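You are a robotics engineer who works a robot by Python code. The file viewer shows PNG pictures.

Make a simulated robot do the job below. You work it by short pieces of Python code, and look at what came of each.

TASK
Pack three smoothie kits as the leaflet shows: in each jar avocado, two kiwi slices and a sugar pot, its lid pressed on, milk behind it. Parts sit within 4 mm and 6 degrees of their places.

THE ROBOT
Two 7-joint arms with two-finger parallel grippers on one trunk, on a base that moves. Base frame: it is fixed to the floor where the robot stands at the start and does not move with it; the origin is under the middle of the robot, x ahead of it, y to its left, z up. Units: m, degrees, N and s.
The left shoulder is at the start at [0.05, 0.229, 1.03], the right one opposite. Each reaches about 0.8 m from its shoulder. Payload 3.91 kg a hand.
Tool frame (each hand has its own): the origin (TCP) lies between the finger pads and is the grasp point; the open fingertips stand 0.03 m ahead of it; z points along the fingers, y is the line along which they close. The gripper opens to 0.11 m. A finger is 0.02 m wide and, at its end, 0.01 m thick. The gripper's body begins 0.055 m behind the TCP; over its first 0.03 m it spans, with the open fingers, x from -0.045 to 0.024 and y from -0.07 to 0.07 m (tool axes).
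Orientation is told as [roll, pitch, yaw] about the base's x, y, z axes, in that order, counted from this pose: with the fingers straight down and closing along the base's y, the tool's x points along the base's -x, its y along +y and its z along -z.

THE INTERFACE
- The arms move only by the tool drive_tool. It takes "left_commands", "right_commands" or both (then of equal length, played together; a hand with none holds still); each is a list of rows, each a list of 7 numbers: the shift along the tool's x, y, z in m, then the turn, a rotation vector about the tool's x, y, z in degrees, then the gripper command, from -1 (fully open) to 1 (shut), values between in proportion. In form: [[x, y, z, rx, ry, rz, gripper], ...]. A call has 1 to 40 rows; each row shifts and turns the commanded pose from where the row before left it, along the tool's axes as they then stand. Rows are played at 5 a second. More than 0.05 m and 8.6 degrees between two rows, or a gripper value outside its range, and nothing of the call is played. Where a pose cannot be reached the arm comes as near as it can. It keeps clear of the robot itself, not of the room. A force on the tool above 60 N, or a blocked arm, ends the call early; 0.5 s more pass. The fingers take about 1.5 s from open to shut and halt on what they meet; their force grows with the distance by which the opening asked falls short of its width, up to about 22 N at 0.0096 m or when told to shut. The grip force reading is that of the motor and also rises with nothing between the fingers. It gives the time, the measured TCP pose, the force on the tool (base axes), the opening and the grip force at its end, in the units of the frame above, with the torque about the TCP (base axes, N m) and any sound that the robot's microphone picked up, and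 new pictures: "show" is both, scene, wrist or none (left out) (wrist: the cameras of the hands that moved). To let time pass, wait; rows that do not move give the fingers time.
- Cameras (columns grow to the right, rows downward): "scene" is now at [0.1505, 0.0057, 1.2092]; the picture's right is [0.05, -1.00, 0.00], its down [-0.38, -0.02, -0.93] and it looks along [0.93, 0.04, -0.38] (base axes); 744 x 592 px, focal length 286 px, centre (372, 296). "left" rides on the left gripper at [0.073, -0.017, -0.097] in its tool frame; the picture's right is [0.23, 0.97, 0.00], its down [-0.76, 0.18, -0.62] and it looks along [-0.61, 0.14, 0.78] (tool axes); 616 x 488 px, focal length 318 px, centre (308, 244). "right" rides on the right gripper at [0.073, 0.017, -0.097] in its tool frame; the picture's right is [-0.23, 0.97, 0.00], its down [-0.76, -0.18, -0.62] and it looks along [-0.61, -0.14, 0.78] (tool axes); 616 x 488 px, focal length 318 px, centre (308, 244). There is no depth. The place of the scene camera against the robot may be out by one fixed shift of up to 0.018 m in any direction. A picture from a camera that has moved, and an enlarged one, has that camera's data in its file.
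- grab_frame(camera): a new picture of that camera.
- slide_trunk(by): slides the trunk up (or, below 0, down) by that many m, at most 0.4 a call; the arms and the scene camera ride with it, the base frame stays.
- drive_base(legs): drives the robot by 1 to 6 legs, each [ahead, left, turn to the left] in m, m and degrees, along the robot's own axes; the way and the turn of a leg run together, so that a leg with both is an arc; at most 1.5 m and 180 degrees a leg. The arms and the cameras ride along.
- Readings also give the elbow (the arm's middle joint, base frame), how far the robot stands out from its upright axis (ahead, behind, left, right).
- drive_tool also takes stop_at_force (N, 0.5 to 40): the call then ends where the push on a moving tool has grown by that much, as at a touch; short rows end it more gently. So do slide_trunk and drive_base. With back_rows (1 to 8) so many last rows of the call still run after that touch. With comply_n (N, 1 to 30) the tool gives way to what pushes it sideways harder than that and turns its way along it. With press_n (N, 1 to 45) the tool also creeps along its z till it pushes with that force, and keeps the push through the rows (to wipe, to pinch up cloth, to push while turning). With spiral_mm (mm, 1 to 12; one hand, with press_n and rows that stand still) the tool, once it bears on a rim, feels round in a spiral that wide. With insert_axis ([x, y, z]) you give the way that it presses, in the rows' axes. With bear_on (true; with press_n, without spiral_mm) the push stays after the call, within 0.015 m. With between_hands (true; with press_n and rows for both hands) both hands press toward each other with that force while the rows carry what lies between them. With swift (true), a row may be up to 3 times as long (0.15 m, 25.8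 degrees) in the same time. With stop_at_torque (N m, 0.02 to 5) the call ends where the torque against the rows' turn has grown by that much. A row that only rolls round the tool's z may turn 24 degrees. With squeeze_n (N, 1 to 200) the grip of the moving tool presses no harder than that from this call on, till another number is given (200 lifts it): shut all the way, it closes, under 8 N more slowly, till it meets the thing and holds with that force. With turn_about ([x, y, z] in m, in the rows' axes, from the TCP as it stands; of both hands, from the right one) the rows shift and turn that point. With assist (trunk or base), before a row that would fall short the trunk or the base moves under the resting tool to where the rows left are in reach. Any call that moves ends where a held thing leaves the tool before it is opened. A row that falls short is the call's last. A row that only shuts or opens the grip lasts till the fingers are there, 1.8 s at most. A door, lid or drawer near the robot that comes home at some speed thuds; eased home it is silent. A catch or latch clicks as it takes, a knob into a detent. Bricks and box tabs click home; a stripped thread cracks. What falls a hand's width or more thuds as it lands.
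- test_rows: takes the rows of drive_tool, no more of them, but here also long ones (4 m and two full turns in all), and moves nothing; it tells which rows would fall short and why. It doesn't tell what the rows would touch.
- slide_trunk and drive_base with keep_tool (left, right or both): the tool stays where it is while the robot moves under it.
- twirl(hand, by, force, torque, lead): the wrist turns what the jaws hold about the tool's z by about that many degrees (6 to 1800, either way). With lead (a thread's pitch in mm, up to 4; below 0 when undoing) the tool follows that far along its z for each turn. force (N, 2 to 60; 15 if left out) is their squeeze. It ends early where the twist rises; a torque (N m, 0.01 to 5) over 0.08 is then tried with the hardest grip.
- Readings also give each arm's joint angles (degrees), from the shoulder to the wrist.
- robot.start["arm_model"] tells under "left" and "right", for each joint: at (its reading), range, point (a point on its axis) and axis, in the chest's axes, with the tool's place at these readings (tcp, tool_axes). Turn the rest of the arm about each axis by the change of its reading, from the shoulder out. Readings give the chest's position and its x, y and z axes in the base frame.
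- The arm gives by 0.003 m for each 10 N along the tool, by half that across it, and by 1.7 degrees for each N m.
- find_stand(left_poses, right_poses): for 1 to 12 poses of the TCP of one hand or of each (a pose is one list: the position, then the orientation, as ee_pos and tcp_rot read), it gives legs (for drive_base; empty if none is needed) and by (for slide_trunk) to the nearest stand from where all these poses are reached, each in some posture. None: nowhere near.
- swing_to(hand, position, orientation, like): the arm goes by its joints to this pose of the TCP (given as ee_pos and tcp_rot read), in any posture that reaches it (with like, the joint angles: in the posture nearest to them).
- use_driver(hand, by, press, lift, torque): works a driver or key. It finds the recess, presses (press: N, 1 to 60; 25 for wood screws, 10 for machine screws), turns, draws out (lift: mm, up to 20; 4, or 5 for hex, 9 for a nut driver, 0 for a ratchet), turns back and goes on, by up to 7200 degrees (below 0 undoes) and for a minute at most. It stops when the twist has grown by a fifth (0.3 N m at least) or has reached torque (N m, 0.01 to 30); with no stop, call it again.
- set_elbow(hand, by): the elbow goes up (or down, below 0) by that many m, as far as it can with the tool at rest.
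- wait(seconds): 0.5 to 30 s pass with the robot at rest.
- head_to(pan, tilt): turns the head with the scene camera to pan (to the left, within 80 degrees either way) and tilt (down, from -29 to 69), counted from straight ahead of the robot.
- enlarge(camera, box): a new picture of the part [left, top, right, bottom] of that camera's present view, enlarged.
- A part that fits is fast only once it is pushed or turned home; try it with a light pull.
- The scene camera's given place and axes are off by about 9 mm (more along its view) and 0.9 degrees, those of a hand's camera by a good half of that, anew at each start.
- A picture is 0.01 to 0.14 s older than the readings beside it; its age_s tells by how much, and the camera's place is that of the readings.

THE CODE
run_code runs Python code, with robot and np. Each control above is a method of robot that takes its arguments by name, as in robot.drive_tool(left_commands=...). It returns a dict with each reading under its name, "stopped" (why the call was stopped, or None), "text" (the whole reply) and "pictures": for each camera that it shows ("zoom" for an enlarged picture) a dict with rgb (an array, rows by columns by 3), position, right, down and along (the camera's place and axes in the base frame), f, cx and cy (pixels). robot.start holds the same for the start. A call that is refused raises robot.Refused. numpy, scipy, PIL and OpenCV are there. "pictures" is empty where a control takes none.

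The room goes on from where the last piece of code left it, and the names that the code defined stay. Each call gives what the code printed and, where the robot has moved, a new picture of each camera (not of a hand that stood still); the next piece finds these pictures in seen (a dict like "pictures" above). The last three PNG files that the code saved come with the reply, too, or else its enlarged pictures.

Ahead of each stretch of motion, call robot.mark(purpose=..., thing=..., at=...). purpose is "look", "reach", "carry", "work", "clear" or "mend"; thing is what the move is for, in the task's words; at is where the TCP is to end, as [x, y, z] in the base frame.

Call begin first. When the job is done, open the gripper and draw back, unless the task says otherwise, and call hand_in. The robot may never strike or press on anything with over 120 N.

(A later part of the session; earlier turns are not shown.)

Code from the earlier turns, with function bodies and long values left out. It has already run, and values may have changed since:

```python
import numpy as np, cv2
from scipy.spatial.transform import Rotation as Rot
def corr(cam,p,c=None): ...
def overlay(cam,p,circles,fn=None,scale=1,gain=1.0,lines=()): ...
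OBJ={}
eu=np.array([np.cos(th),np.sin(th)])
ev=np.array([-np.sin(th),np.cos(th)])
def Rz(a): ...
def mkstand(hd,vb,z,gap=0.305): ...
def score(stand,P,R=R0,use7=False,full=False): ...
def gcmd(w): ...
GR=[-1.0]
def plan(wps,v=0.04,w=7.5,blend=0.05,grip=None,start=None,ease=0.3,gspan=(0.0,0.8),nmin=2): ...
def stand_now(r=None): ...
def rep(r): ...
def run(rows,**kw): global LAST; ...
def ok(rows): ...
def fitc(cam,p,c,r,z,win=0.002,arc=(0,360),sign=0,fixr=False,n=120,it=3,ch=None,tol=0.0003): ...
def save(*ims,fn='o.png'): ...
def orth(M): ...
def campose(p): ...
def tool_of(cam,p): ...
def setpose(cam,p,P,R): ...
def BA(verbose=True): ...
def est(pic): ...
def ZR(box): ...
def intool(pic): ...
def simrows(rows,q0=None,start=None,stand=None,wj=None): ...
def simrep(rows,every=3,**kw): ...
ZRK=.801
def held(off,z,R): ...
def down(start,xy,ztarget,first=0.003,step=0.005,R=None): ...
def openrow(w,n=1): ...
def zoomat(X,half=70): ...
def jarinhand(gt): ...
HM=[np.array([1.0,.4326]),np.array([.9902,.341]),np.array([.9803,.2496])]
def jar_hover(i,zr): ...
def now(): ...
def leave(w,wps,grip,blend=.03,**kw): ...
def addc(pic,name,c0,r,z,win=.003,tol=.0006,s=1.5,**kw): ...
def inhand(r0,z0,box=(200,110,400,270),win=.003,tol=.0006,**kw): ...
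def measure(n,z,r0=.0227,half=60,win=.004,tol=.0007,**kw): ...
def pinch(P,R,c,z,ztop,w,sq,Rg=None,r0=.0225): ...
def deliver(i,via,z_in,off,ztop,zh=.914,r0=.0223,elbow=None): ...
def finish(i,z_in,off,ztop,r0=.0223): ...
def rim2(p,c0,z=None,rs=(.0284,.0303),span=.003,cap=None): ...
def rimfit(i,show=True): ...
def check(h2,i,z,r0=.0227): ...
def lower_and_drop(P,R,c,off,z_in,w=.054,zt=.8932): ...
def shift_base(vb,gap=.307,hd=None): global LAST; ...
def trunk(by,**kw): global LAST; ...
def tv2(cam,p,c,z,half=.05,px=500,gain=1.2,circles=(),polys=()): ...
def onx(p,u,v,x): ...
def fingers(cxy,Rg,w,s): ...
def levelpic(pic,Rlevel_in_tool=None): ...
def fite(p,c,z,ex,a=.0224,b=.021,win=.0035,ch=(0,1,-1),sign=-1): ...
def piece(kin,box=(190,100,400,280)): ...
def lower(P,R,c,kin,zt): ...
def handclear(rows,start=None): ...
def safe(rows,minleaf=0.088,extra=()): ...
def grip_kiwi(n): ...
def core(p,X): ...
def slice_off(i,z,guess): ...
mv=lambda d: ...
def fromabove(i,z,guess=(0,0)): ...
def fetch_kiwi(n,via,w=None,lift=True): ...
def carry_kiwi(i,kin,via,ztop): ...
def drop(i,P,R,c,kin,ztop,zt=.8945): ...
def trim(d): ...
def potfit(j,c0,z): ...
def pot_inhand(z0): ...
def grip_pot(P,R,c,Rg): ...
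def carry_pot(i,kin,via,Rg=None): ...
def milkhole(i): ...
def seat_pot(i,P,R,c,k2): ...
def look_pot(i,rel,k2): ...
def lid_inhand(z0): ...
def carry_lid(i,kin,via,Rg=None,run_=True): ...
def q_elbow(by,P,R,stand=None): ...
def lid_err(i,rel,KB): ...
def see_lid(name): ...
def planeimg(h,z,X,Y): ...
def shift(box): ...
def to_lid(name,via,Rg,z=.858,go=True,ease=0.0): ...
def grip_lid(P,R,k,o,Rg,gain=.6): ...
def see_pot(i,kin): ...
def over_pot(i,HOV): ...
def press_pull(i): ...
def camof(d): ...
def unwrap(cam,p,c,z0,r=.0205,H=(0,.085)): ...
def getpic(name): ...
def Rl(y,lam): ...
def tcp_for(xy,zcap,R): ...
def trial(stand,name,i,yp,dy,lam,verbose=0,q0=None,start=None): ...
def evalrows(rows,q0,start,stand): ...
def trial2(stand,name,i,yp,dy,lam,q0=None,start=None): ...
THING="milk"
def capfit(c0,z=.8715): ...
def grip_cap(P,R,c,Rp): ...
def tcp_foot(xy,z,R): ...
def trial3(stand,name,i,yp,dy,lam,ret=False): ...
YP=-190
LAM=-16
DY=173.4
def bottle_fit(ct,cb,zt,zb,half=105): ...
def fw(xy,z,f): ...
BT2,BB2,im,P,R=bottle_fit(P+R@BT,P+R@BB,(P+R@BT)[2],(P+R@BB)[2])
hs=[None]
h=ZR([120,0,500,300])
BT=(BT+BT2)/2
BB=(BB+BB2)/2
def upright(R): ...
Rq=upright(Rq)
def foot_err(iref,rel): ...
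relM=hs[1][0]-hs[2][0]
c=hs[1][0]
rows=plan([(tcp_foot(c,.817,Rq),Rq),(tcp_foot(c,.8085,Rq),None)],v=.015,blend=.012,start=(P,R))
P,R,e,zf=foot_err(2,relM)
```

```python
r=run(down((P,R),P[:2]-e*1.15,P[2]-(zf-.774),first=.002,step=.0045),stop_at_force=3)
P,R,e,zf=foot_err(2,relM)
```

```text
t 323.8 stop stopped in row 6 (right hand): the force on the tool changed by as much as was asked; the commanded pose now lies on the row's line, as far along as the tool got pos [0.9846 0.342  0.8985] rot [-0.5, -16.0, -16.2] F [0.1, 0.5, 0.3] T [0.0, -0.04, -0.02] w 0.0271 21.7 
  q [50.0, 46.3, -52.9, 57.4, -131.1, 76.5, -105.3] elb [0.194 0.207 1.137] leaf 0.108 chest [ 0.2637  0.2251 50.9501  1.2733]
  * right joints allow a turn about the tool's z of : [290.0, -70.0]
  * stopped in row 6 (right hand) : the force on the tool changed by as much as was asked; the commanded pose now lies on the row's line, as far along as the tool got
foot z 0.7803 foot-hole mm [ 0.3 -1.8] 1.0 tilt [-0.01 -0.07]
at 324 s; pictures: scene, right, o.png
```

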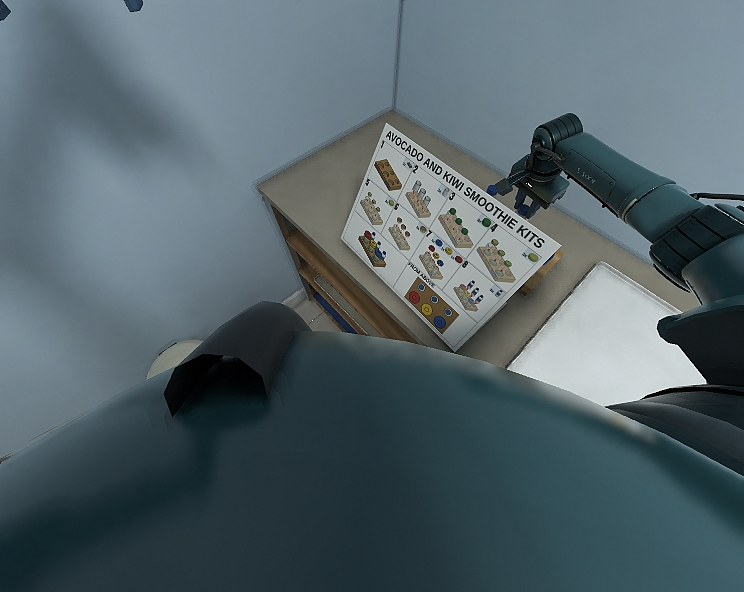

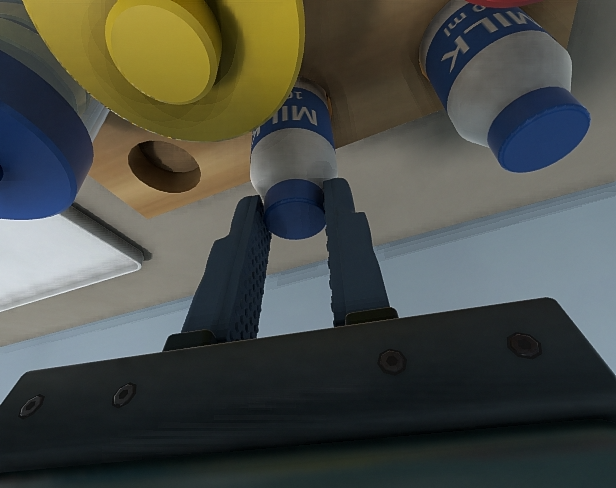

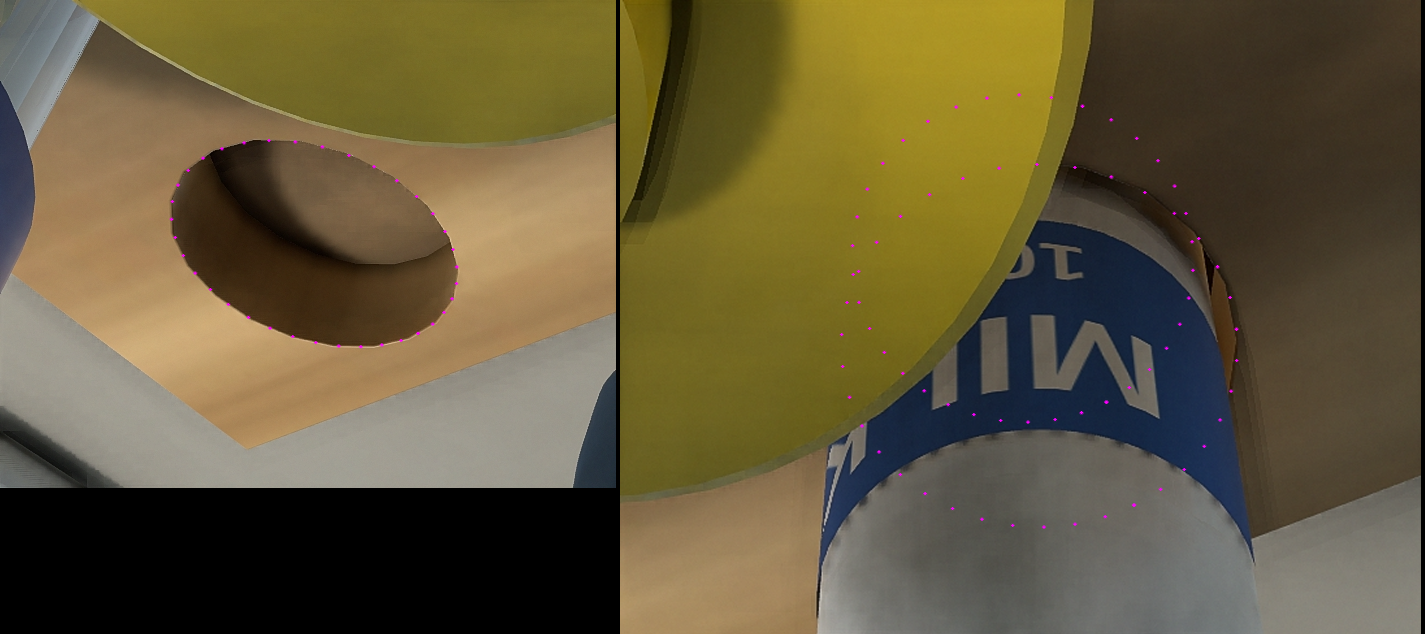

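```python
def unw(j,c,z0,cam='right'):
    T=unwrap(cam,j,c,z0);T=np.roll(T,180,1);T=cv2.resize(np.clip(T*1.5,0,255).astype(np.uint8),None,fx=2.4,fy=2)
    for a_ in range(0,360,30): cv2.line(T,(int(a_*2.4),0),(int(a_*2.4),6),(255,255,0),1);cv2.putText(T,str(a_),(int(a_*2.4),18),0,.4,(255,255,0))
    cv2.line(T,(int(173.7*2.4),20),(int(173.7*2.4),280),(255,0,0),1);return T
j=ZR([380,0,616,187]);k0=fitc('right',j,HM[0],.0139,.8785,win=.004,tol=.0003);print(k0,HM[0])
j2=ZR([190,60,420,242]);P,R=est(j2)
save(overlay('right',j,[(k0[0],k0[1],.8785)],gain=1.3),np.vstack([unw(j,k0[0],.779),unw(j2,(P+R@(BT+BB)/2)[:2],.779)]))
res=[]
for vb in (.253,.20,.16,.12):
  for z in (1.273,1.23,1.19):
    s=mkstand(57,vb,z,.307)
    for yp,sg in ((-213,1),(-190,1),(-33,-1),(-55,-1)):
        for lam in (0,15,25,32):
            Rp=Rl(yp,lam*sg);Rq=Rl(yp+88.7,lam*sg)
            a=score(s,tcp_for(OBJ['m3'],.866,Rp),Rp,use7=True);b=score(s,tcp_for(HM[2],.873,Rq),Rq,use7=True)
            if min(a,b)>15: res.append((vb,z,yp,lam*sg,round(a),round(b)))
for x in res: print(x,end=' ')
```

```text
(array([1.0021, 0.4335]), np.float64(0.013872371354169558), np.float64(0.78)) [1.     0.4326]
(0.253, 1.273, -213, 32, 30, 48) (0.253, 1.273, -190, 25, 17, 50) (0.253, 1.273, -190, 32, 19, 44) (0.253, 1.273, -55, -25, 27, 30) (0.253, 1.273, -55, -32, 28, 39) (0.253, 1.23, -213, 15, 21, 54) (0.253, 1.23, -213, 25, 37, 50) (0.253, 1.23, -213, 32, 33, 41) (0.253, 1.23, -190, 25, 24, 50) (0.253, 1.23, -190, 32, 22, 53) (0.253, 1.23, -55, -15, 17, 17) (0.253, 1.23, -55, -25, 32, 27) (0.253, 1.23, -55, -32, 35, 37) (0.253, 1.19, -213, 15, 28, 55) (0.253, 1.19, -213, 25, 40, 50) (0.253, 1.19, -213, 32, 41, 47) (0.253, 1.19, -190, 15, 24, 53) (0.253, 1.19, -190, 25, 35, 56) (0.253, 1.19, -190, 32, 34, 46) (0.253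, 1.19, -55, -15, 24, 17) (0.253, 1.19, -55, -25, 41, 26) (0.253, 1.19, -55, -32, 41, 34) (0.2, 1.273, -213, 15, 27, 53) (0.2, 1.273, -213, 32, 35, 52) (0.2, 1.273, -190, 15, 21, 46) (0.2, 1.273, -190, 25, 23, 50) (0.2, 1.273, -190, 32, 17, 49) (0.2, 1.273, -55, -15, 22, 19) (0.2, 1.273, -55, -25, 37, 32) (0.2, 1.23, -213, 15, 30, 55) (0.2, 1.23, -213, 25, 38, 55) (0.2, 1.23, -213, 32, 42, 48) (0.2, 1.23, -190, 15, 33, 52) (0.2, 1.23, -190, 25, 38, 52) (0.2, 1.23, -190, 32, 34, 53) (0.2, 1.23, -55, -15, 16, 20) (0.2, 1.23, -55, -25, 40, 32) (0.2, 1.23, -55, -32, 37, 40) (0.2, 1.19, -213, 15, 40, 53) (0.2, 1.19, -213, 25, 43, 54) (0.2, 1.19, -213, 32, 41, 58) (0.2, 1.19, -190, 15, 38, 52) (0.2, 1.19, -190, 25, 41, 59) (0.2, 1.19, -190, 32, 38, 55) (0.2, 1.19, -55, -15, 36, 20) (0.2, 1.19, -55, -25, 45, 30) (0.2, 1.19, -55, -32, 45, 38) (0.16, 1.273, -213, 15, 24, 47) (0.16, 1.273, -213, 25, 27, 52) (0.16, 1.273, -213, 32, 24, 52) (0.16, 1.273, -190, 15, 34, 39) (0.16, 1.273, -190, 25, 26, 45) (0.16, 1.273, -190, 32, 32, 47) (0.16, 1.273, -55, -15, 30, 19) (0.16, 1.273, -55, -25, 30, 34) (0.16, 1.273, -55, -32, 37, 41) (0.16, 1.23, -213, 15, 39, 52) (0.16, 1.23, -213, 25, 43, 58) (0.16, 1.23, -213, 32, 40, 53) (0.16, 1.23, -190, 15, 35, 45) (0.16, 1.23, -190, 25, 38, 51) (0.16, 1.23, -190, 32, 40, 53) (0.16, 1.23, -55, -15, 31, 20) (0.16, 1.23, -55, -25, 33, 32) (0.16, 1.23, -55, -32, 40, 42) (0.16, 1.19, -213, 15, 46, 53) (0.16, 1.19, -213, 25, 44, 56) (0.16, 1.19, -213, 32, 42, 58) (0.16, 1.19, -190, 15, 45, 49) (0.16, 1.19, -190, 25, 41, 55) (0.16, 1.19, -190, 32, 39, 57) (0.16, 1.19, -55, -15, 42, 21) (0.16, 1.19, -55, -25, 46, 32) (0.16, 1.19, -55, -32, 45, 39) (0.12, 1.273, -213, 15, 34, 38) (0.12, 1.273, -213, 25, 31, 49) (0.12, 1.273, -190, 25, 30, 37) (0.12, 1.273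, -190, 32, 36, 40) (0.12, 1.273, -55, -15, 35, 17) (0.12, 1.273, -55, -25, 31, 33) (0.12, 1.273, -55, -32, 42, 42) (0.12, 1.23, -213, 15, 43, 44) (0.12, 1.23, -213, 25, 47, 55) (0.12, 1.23, -213, 32, 38, 55) (0.12, 1.23, -190, 15, 40, 37) (0.12, 1.23, -190, 25, 42, 44) (0.12, 1.23, -190, 32, 44, 47) (0.12, 1.23, -55, -32, 37, 42) (0.12, 1.19, -213, 0, 22, 24) (0.12, 1.19, -213, 15, 50, 49) (0.12, 1.19, -213, 25, 46, 59) (0.12, 1.19, -213, 32, 45, 58) (0.12, 1.19, -190, 0, 22, 24) (0.12, 1.19, -190, 15, 48, 42) (0.12, 1.19, -190, 25, 43, 49) (0.12, 1.19, -190, 32, 40, 52) (0.12, 1.19, -55, -15, 46, 20) (0.12, 1.19, -55, -25, 46, 32) (0.12, 1.19, -55, -32, 44, 41)
at 324 s; pictures: o.png
```

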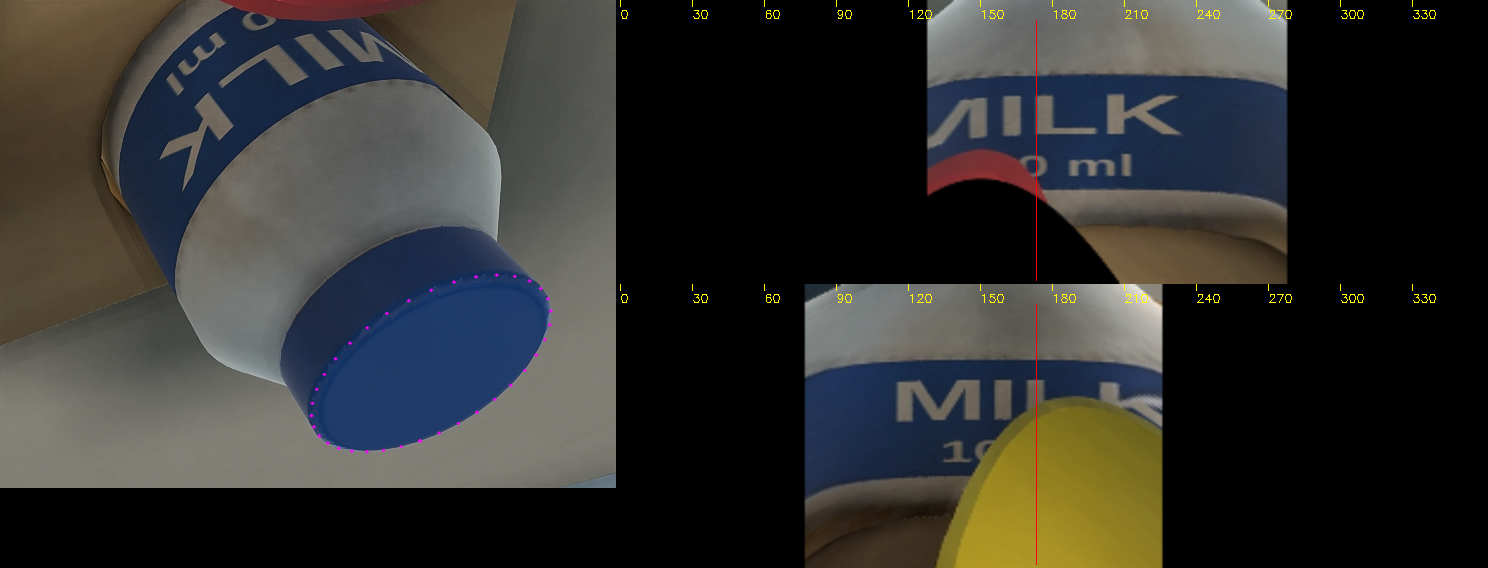

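```python
P,R=now();y0=YP+DY;l0=LAM;YP=-55;LAM=-25;DY=88.7;Rp=Rl(YP,LAM);KC=np.array([0,0,.0278])
hov=tcp_for(OBJ['m3'],.866+.030,Rp)
g_=GR[0];GR[0]=gcmd(.042)
rows=openrow(.042)+plan([([P[0],P[1],.938],R),([.975,.12,.94],Rl(y0+(YP-y0)*.4,l0*.6+LAM*.4)),(hov+[-.008,.04,.006],Rp),(hov,None)],blend=.025,start=(P,R));GR[0]=g_
ext=[[*map(float,Rp.T@[0,0,-.03]),0,0,0,gcmd(.042)]]
print(hov,robot.test_rows(right_commands=rows+ext)['text']);simrep(rows+ext)
q1=simrows(rows+ext)[-1][0];g=tcp_for(OBJ['m3'],.866,Rp);Rq=Rl(YP+DY,LAM);fin=tcp_for(HM[2],.873,Rq)
rows2=plan([(g+[-.003,.002,.035],None),(tcp_for(HM[2]-ev*.16+eu*.012,.912,Rq),Rl(YP+DY*.8,LAM)),(tcp_for(HM[2]-ev*.04+eu*.008,.912,Rq),Rq),(fin+[0,0,.03],None),(fin,None)],blend=.03,start=(g,Rp))
simrep(rows2,q0=q1,start=(g,Rp));print(handclear(rows2,start=(g,Rp)))
```

```text
[ 0.9992 -0.2105  0.9212] every row is in reach
0 [  50.   46.  -53.   57. -131.   77. -105.] 0.0 elb [0.19  0.208 1.138] leaf 0.107
3 [  47.   57.  -50.   71. -128.   81. -100.] 0.0 elb [0.2   0.154 1.158] leaf 0.143
6 [  33.   75.  -47.   83. -121.   74.  -92.] 0.0 elb [0.195 0.063 1.202] leaf 0.182
9 [  20.   91.  -51.   84. -110.   58.  -87.] 0.0 elb [0.182 0.016 1.267] leaf 0.233
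12 [ 14.  98. -61.  76. -97.  44. -90.] 0.0 elb [0.174 0.006 1.301] leaf 0.311
15 [  12.   96.  -72.   58.  -76.   36. -105.] 0.0001 elb [0.175 0.006 1.289] leaf 0.369
18 [  12.   86.  -75.   40.  -63.   35. -121.] 0.0001 elb [0.179 0.015 1.236] leaf 0.347
sim: rows 19 min leaf 0.107 margins [78. 48. 72. 38. 33. 34. 51.] err 0.0001 end [  12.   86.  -75.   40.  -63.   35. -121.]
0 [  12.   89.  -76.   43.  -63.   35. -120.] 0.0 elb [0.178 0.012 1.248] leaf 0.353
3 [  12.  100.  -73.   68.  -79.   27. -113.] 0.0 elb [0.171 0.003 1.311] leaf 0.37
6 [  11.  104.  -67.   83.  -97.   23. -112.] 0.0 elb [0.168 0.003 1.33 ] leaf 0.315
9 [  12.  103.  -61.   91. -104.   24. -123.] 0.0 elb [0.17  0.005 1.324] leaf 0.259
12 [  15.   92.  -49.   91. -106.   35. -143.] 0.0 elb [0.181 0.014 1.275] leaf 0.205
15 [  23.   74.  -43.   84. -117.   47. -150.] 0.0 elb [0.188 0.055 1.188] leaf 0.155
16 [  23.   73.  -44.   83. -117.   46. -150.] 0.0 elb [0.187 0.058 1.183] leaf 0.152
sim: rows 17 min leaf 0.152 margins [77. 43. 71. 41. 47. 68. 21.] err 0.0001 end [  23.   73.  -44.   83. -117.   46. -150.]
0.09159626817107466
at 324 s; pictures: scene
```

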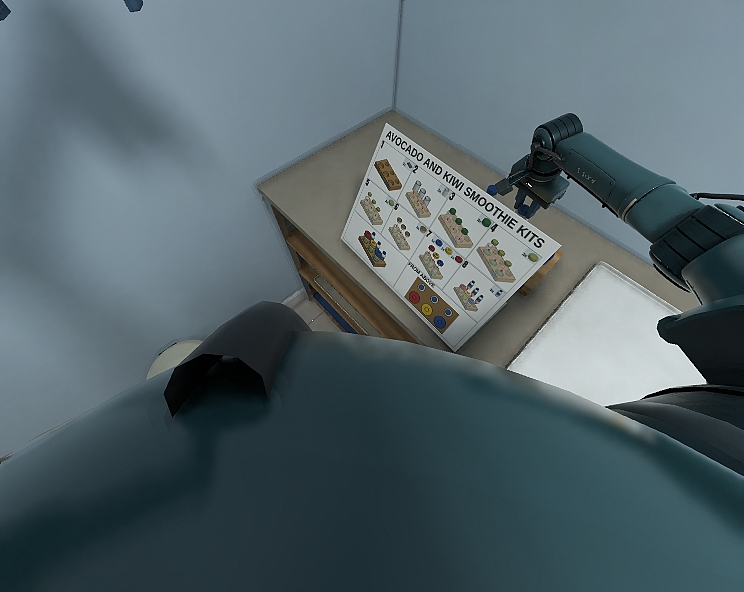

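```python
robot.mark(purpose="reach",thing=THING,at=[*map(float,g)])
r=run(rows)
j=zoomat(OBJ['m3']-[0,0,.04],105);P,R=est(j)
k=fitc('right',j,OBJ['m3'],.0138,.8715,win=.004,tol=.0003);print(P,k)
save(overlay('right',j,[(k[0],k[1],.8715),(k[0],.0138,.860),(k[0],.0205,.846),(k[0],.0205,.773)],gain=1.2,scale=1.4),unw(j,k[0],.772))
```

```text
t 328.2 stop None pos [ 0.9968 -0.2098  0.9209] rot [-0.2, -24.8, -54.9] F [0.4, 0.1, 0.4] T [0.01, 0.02, 0.02] w 0.0422 0.1 
  q [12.8, 92.1, -76.1, 46.6, -63.4, 35.4, -118.9] elb [0.176 0.009 1.268] leaf 0.361 chest [ 0.2638  0.225  50.9501  1.2733]
  * right joints allow a turn about the tool's z of : [290.0, -50.0]
[ 0.997  -0.2095  0.9209] (array([ 1.0063, -0.2215]), np.float64(0.01408043848737066), np.float64(0.98))
at 328 s; pictures: scene, right, o.png
```

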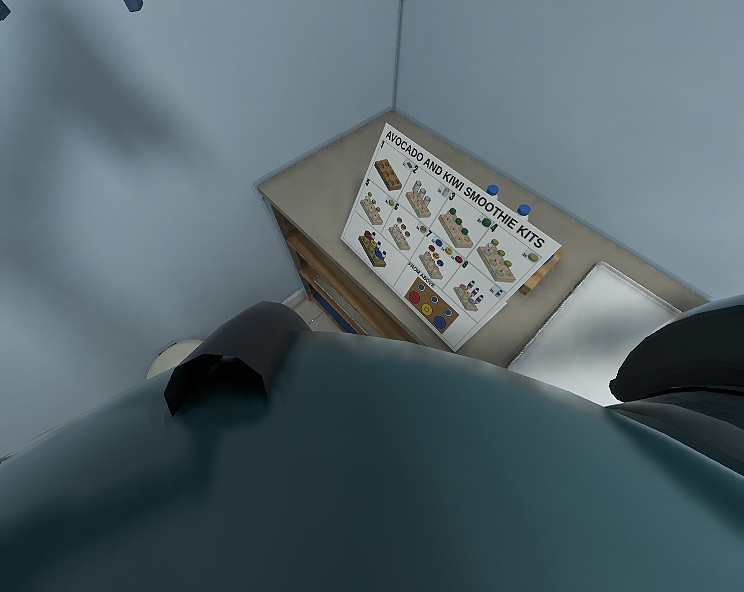

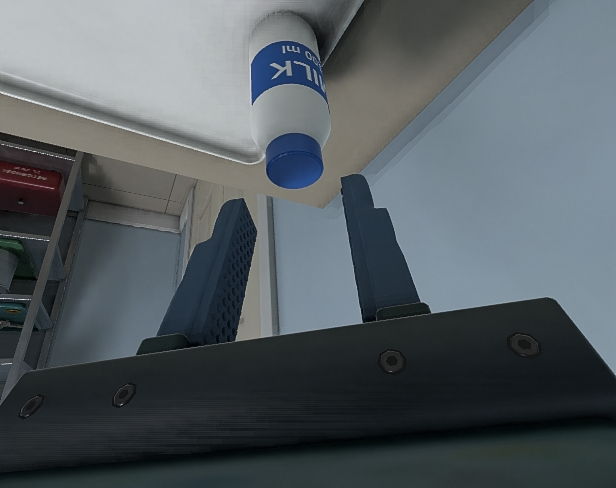

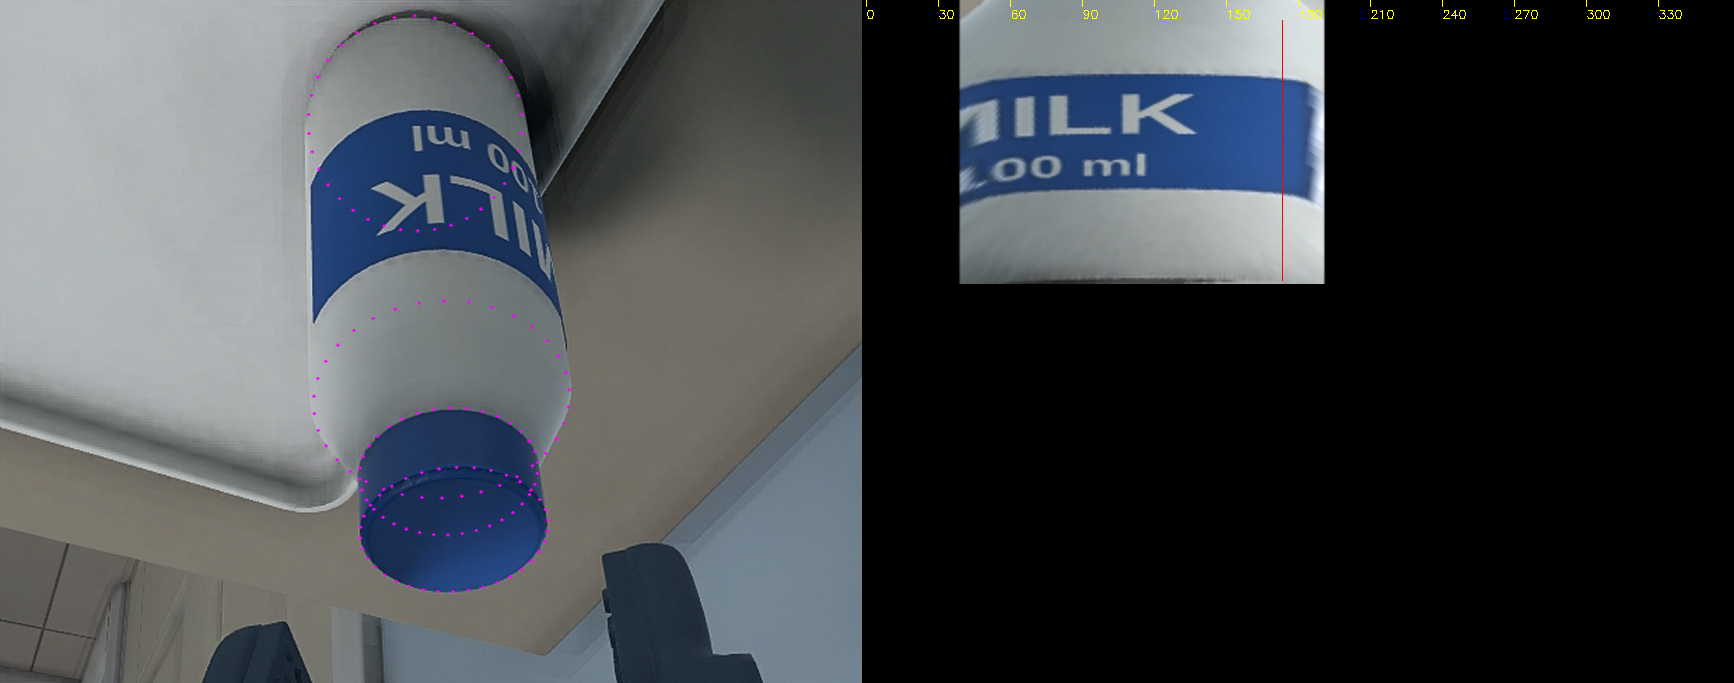

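```python
YP=-59;DY=173.7-79;Rp=Rl(YP,LAM)
P,R,c,d=grip_cap(P,R,k[0],Rp)
if abs(d[0])<.0025 and abs(d[1])<.002 and .0255<d[2]<.0295:
    r=run([[0,0,0,0,0,0,1.0]],squeeze_n=200)
    BT,BB,im,P,Rgrip=bottle_fit(c,c,.8715,.7735,half=115);print(BT,BB);save(im)
```

```text
t 329.2 stop None pos [ 1.002  -0.2126  0.9073] rot [0.0, -25.1, -59.1] F [-0.1, -0.6, -0.3] T [-0.01, -0.03, -0.04] w 0.0422 0.1 
  q [14.1, 87.5, -74.5, 40.0, -65.8, 38.5, -116.3] elb [0.179 0.016 1.246] leaf 0.35 chest [ 0.2638  0.2251 50.9501  1.2733]
  * right joints allow a turn about the tool's z of : [280.0, -50.0]
[ 1.0018 -0.2119  0.9072] cap (array([ 1.0056, -0.2221]), 0.0138, np.float64(0.68)) (array([ 1.0057, -0.2224]), np.float64(0.01411142332062258), np.float64(0.97))
to go [ -2.1  -0.  -16. ]
t 330.3 stop None pos [ 0.999  -0.2099  0.8894] rot [-0.1, -25.0, -58.9] F [0.5, -0.3, 0.4] T [0.02, 0.0, -0.01] w 0.0422 0.2 
  q [13.2, 85.4, -74.9, 38.7, -65.3, 37.1, -116.3] elb [0.182 0.018 1.232] leaf 0.344 chest [ 0.2638  0.225  50.9501  1.2733]
  * right joints allow a turn about the tool's z of : [290.0, -50.0]
[ 0.9988 -0.2097  0.8898] cap (array([ 1.0075, -0.2215]), 0.0138, np.float64(0.56)) (array([ 1.0075, -0.221 ]), np.float64(0.014207050826929427), np.float64(0.77))
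cap in tool [-3.2  1.4 27.7]
at 330 s; pictures: scene, right, o.png
```

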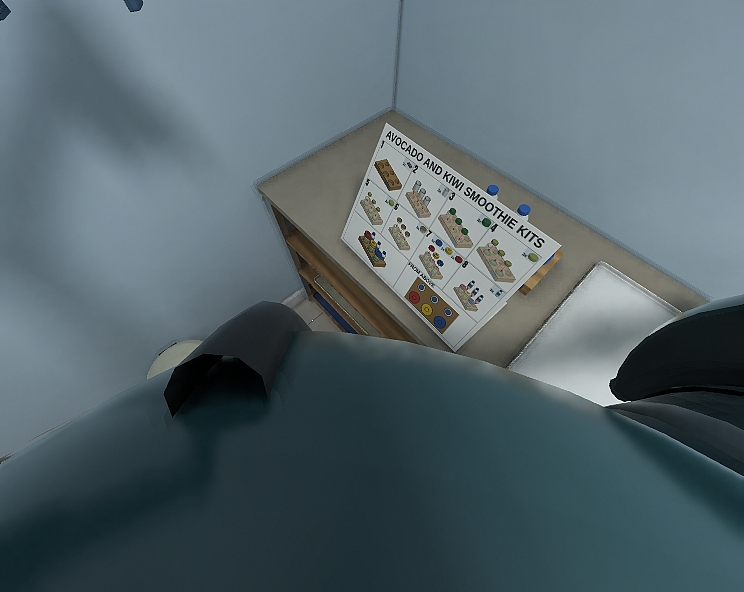

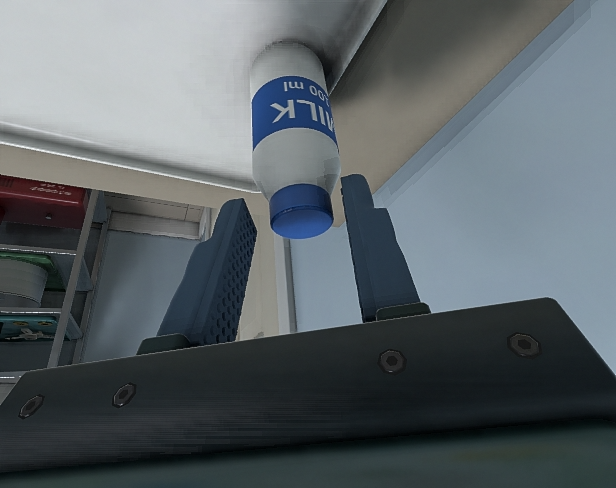

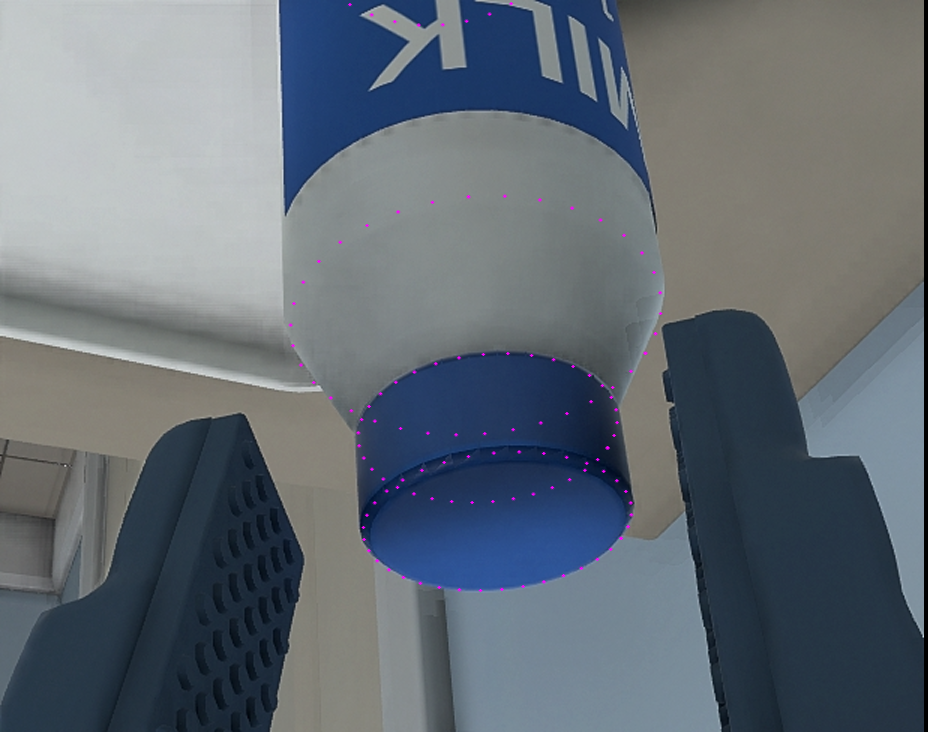

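```python
r=run([[-.0018,.0014,-.0008,0,0,0,gcmd(.037)],[0,0,0,0,0,0,1.0]],squeeze_n=200)
BT,BB,im,P,Rgrip=bottle_fit([1.0068,-.2212],[1.0068,-.2212],.8715,.7735,half=115);print(BT,BB);save(im)
```

```text
t 330.9 stop None pos [ 1.0005 -0.2116  0.8912] rot [0.1, -25.1, -59.2] F [-0.9, -1.3, 0.4] T [0.03, 0.04, -0.01] w 0.0268 22.4 
  q [13.6, 85.0, -74.5, 37.6, -65.4, 37.7, -116.9] elb [0.179 0.02  1.231] leaf 0.343 chest [ 0.2638  0.225  50.9501  1.2732]
  * right joints allow a turn about the tool's z of : [290.0, -50.0]
cap (array([ 1.0064, -0.2222]), 0.0139, np.float64(0.5)) foot (array([ 1.0071, -0.2217]), 0.0203, np.float64(0.72)) tilt deg [-0.42 -0.29]
[-0.0028 -0.0007  0.0233] [ 0.0388 -0.      0.112 ]
at 331 s; pictures: scene, right, o.png
```

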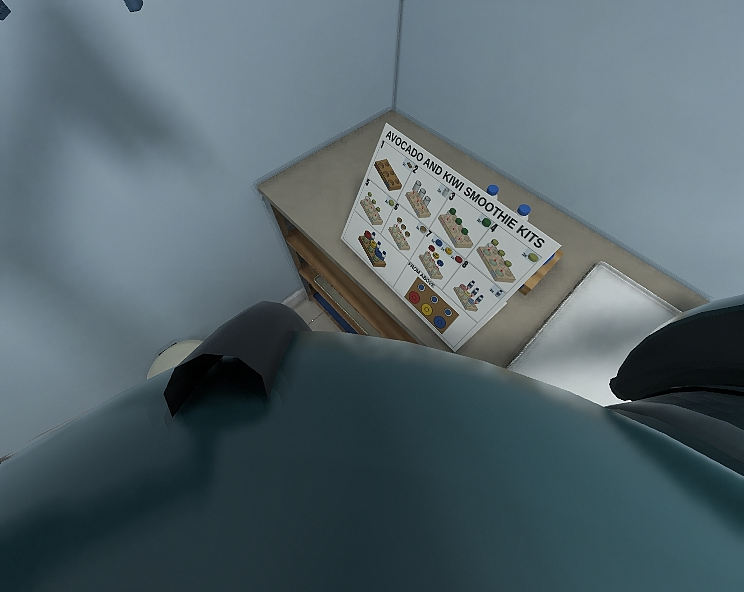

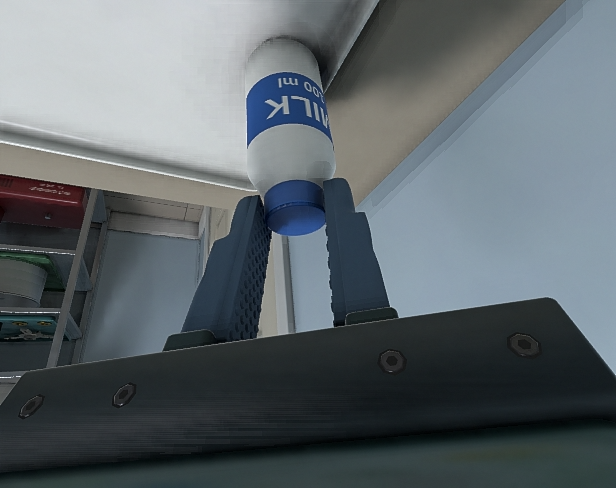

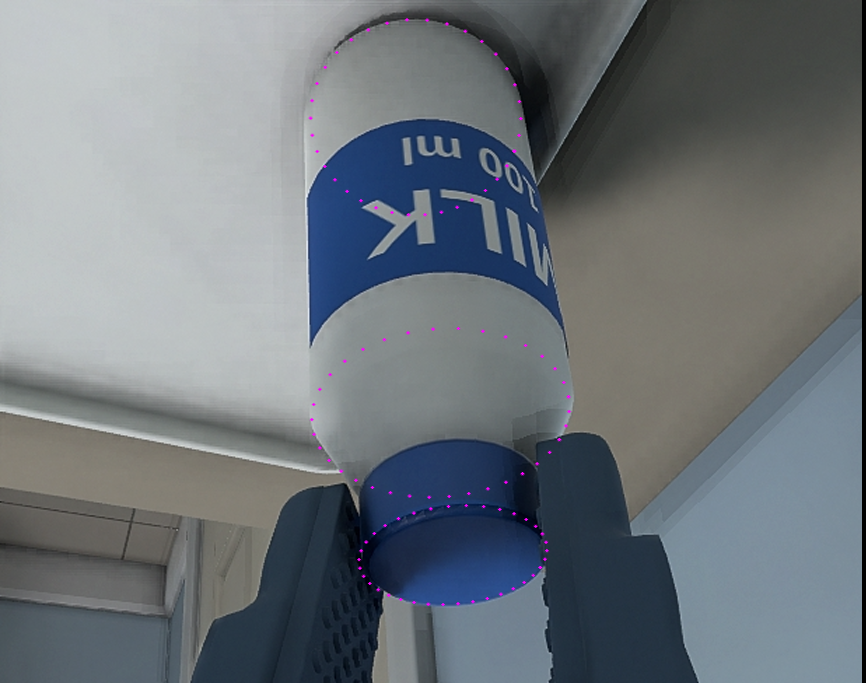

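```python
Rq=Rz(DY)@Rgrip
def fw(xy,z,f): R_=Rz(DY*f)@Rgrip;return (tcp_foot(xy,z,R_),R_)
wps=[(P+[-.003,.001,.04],Rgrip),fw(HM[2]-ev*.17+eu*.012,.821,.8),fw(HM[2]-ev*.045+eu*.008,.819,1)]
rows=plan(wps,blend=.025,start=(P,Rgrip),v=.033)
last=wps[-1][0];e1=tcp_foot(HM[2],.81,Rq);e2=tcp_foot(HM[2],.778,Rq)
ext=[[*map(float,Rq.T@(e1-last)),0,0,0,1.0],[*map(float,Rq.T@(e2-e1)),0,0,0,1.0]]
t_=robot.test_rows(right_commands=rows+ext)['text'];print(t_)
if safe(rows,extra=ext) and 'fall short' not in t_:
    robot.mark(purpose="carry",thing=THING,at=[*map(float,tcp_foot(HM[2],.780,Rq))])
    r=run(rows)
    P,R=now();BT2,BB2,im,P,R=bottle_fit(P+R@BT,P+R@BB,(P+R@BT)[2],(P+R@BB)[2],half=115);print(BT2-BT,BB2-BB)
    m=milkhole(2);print(m)
    h=ZR([180,0,560,300]);save(im,overlay('right',h,[(m[0],.022,ZRK)],gain=1.4,scale=1.4))
```

```text
every row is in reach
hand to leaflet 0.088
sim: rows 19 min leaf 0.154 margins [78. 43. 72. 38. 48. 67. 16.] err 0.0001 end [  23.   73.  -45.   83. -116.   45. -153.]
t 334.6 stop None pos [0.9714 0.1965 0.9357] rot [-0.2, -25.0, 35.8] F [0.1, -0.2, -1.8] T [-0.01, 0.02, 0.01] w 0.0268 22.2 
  q [21.9, 85.4, -48.4, 88.7, -105.7, 40.1, -155.2] elb [0.187 0.027 1.244] leaf 0.189 chest [ 0.2653  0.2255 50.9501  1.2753]
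  * right joints allow a turn about the tool's z of : [320.0, -10.0]
cap (array([0.9829, 0.2032]), 0.0139, np.float64(0.52)) foot (array([0.9821, 0.2028]), 0.0203, np.float64(0.78)) tilt deg [0.48 0.22]
[-0.0006 -0.0005  0.0006] [ 0.     -0.0008  0.0003]
(array([0.9814, 0.2509]), 0.022, np.float64(0.88))
at 335 s; pictures: scene, right, o.png
```

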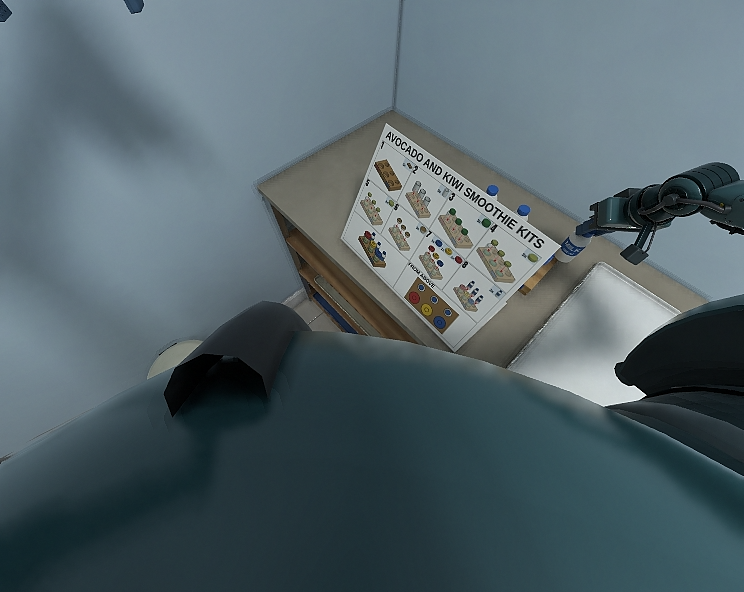

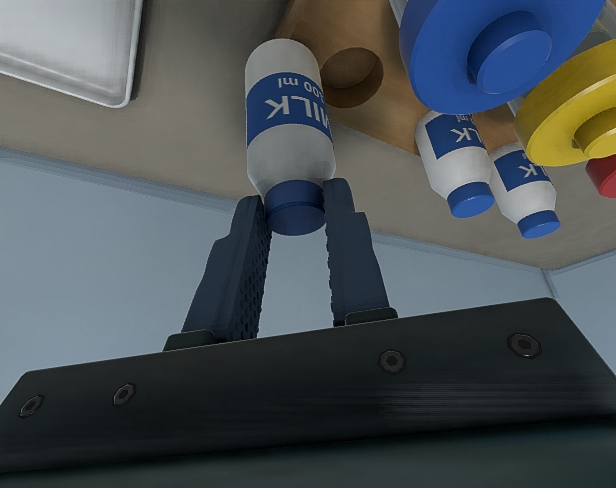

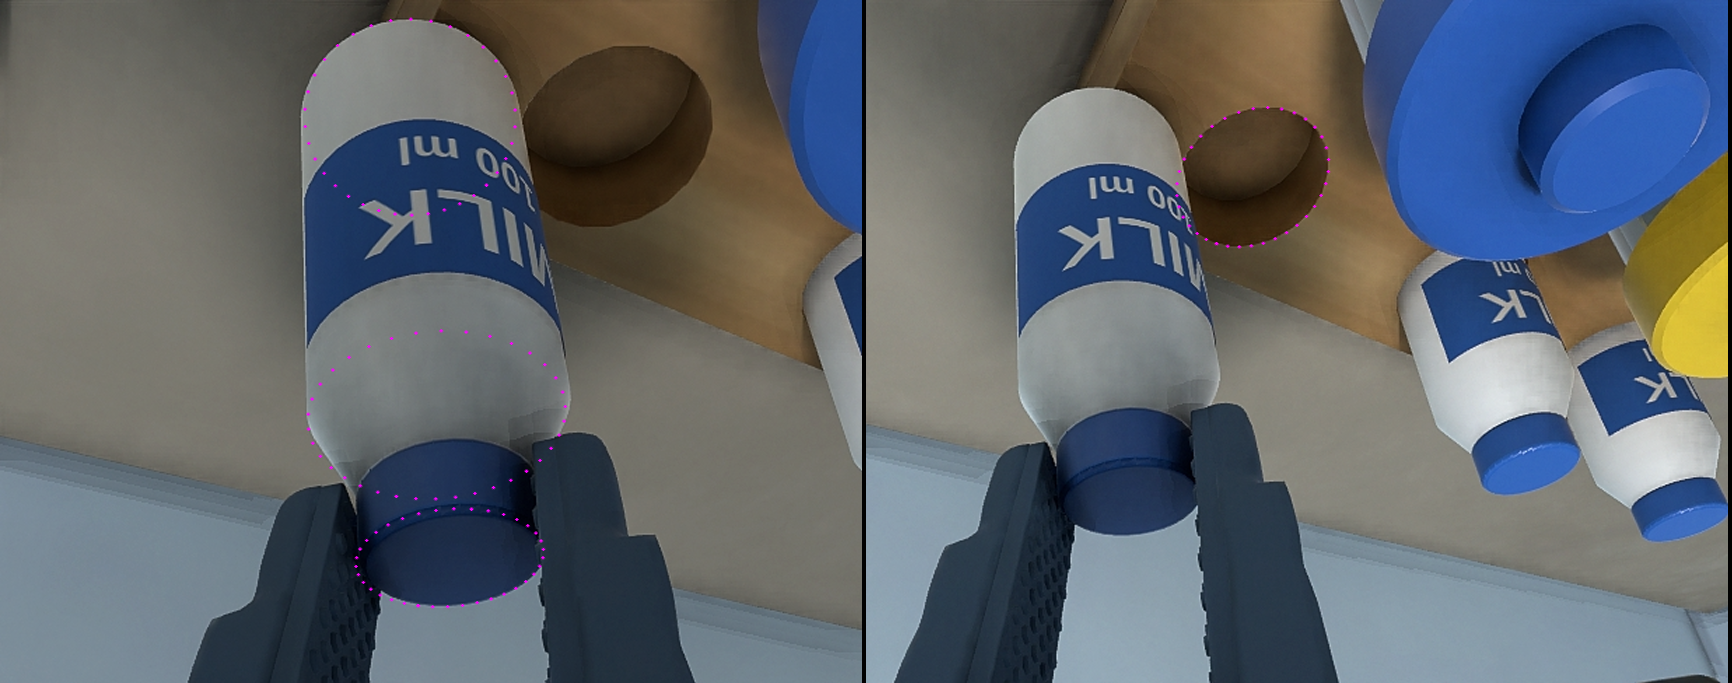

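```python
BB=BB2;BT=BT2
def foot_err2(c0):
    P,R=now();h=zoomat(P+R@BB,58);P,R=est(h);F=P+R@BB
    v=corr('right',h)['position'][:2]-F[:2];az=np.degrees(np.arctan2(v[1],v[0]))
    m=fitc('right',h,c0,.022,ZRK,win=.0022,tol=.0003,ch=[1,0,-1.2],sign=1,fixr=True,arc=(az-85,az+85));e=F[:2]-m[0]
    print('foot z',round(F[2],4),'foot-hole mm',(e*1000).round(1),m)
    save(overlay('right',h,[(m[0],.022,ZRK),(F[:2],.0203,F[2])],gain=1.6,scale=1.4));return P,R,e,F[2],m[0]
c=m[0]
rows=plan([(tcp_foot(c,.818,Rq),Rq),(tcp_foot(c,.8105,Rq),None)],v=.015,blend=.012,start=(P,R))
if safe(rows,extra=[[*map(float,Rq.T@[0,0,-.031]),0,0,0,1.0]]):
    r=run(rows);P,R,e,zf,c=foot_err2(c)
```

```text
hand to leaflet 0.086
sim: rows 7 min leaf 0.154 margins [88. 62. 99. 55. 49. 67. 17.] err 0.0 end [  25.   74.  -48.   83. -115.   44. -152.]
t 336.1 stop None pos [0.9715 0.2441 0.9319] rot [0.4, -25.0, 35.5] F [0.3, 0.2, -1.3] T [0.01, 0.04, 0.03] w 0.0268 22.0 
  q [26.8, 77.0, -46.6, 86.3, -112.5, 47.5, -152.5] elb [0.19  0.051 1.208] leaf 0.168 chest [ 0.2652  0.2254 50.9501  1.2753]
  * right joints allow a turn about the tool's z of : [360.0, -20.0]
foot z 0.8135 foot-hole mm [-0.3  0.6] (array([0.9817, 0.2506]), 0.022, np.float64(0.66))
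at 336 s; pictures: scene, right, o.png
```

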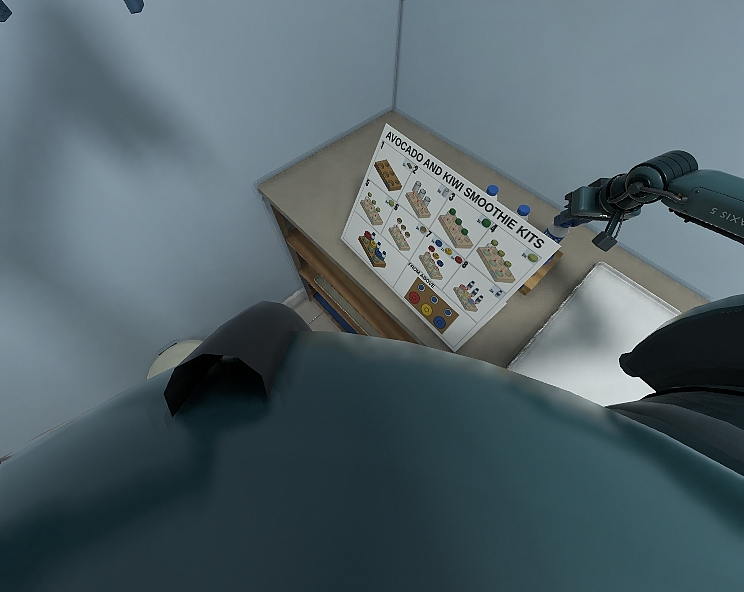

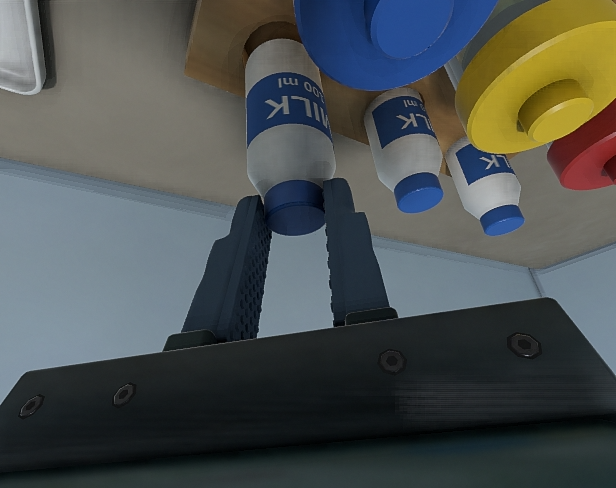

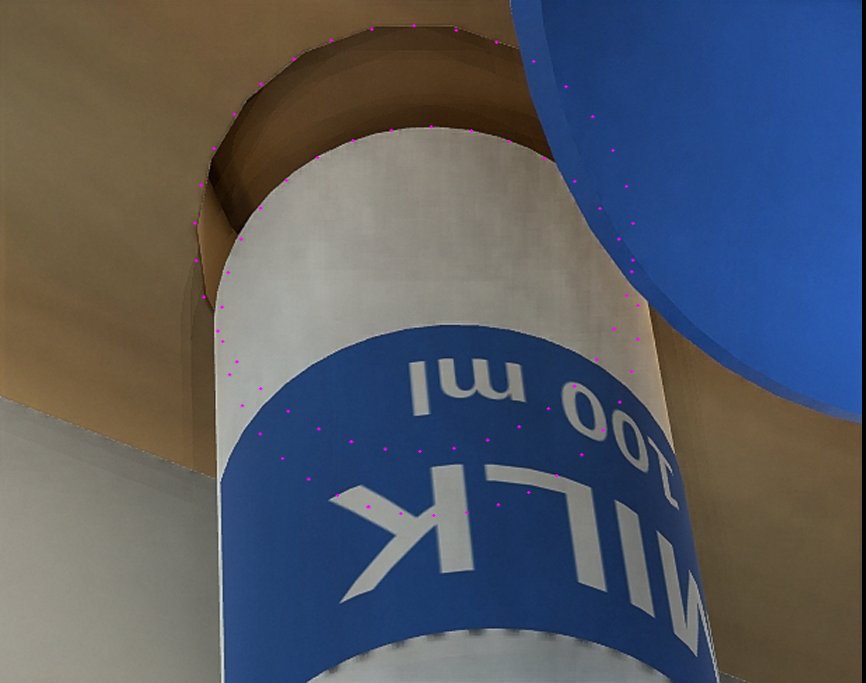

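```python
r=run(down((P,R),P[:2]-e*.8,P[2]-(zf-.774),first=.002,step=.0045),stop_at_force=3)
P,R=now();print('foot',P+R@BB,'cap',P+R@BT)
h=ZR([180,0,480,238]);save(overlay('right',h,[(c,.022,ZRK)],gain=1.4,scale=1.4))
```

```text
t 338.6 stop stopped in row 10 (right hand): the force on the tool changed by as much as was asked; the commanded pose now lies on the row's line, as far along as the tool got pos [0.9734 0.2431 0.8987] rot [0.4, -25.1, 35.5] F [-0.3, 0.1, 0.4] T [0.0, 0.0, 0.01] w 0.0268 22.1 
  q [25.7, 73.5, -47.7, 81.9, -114.1, 44.3, -153.7] elb [0.189 0.06  1.19 ] leaf 0.157 chest [ 0.2649  0.2255 50.9581  1.2753]
  * right joints allow a turn about the tool's z of : [360.0, -20.0]
  * stopped in row 10 (right hand) : the force on the tool changed by as much as was asked; the commanded pose now lies on the row's line, as far along as the tool got
foot [0.983  0.2498 0.7803] cap [0.9843 0.2493 0.8783]
at 339 s; pictures: scene, right, o.png
```

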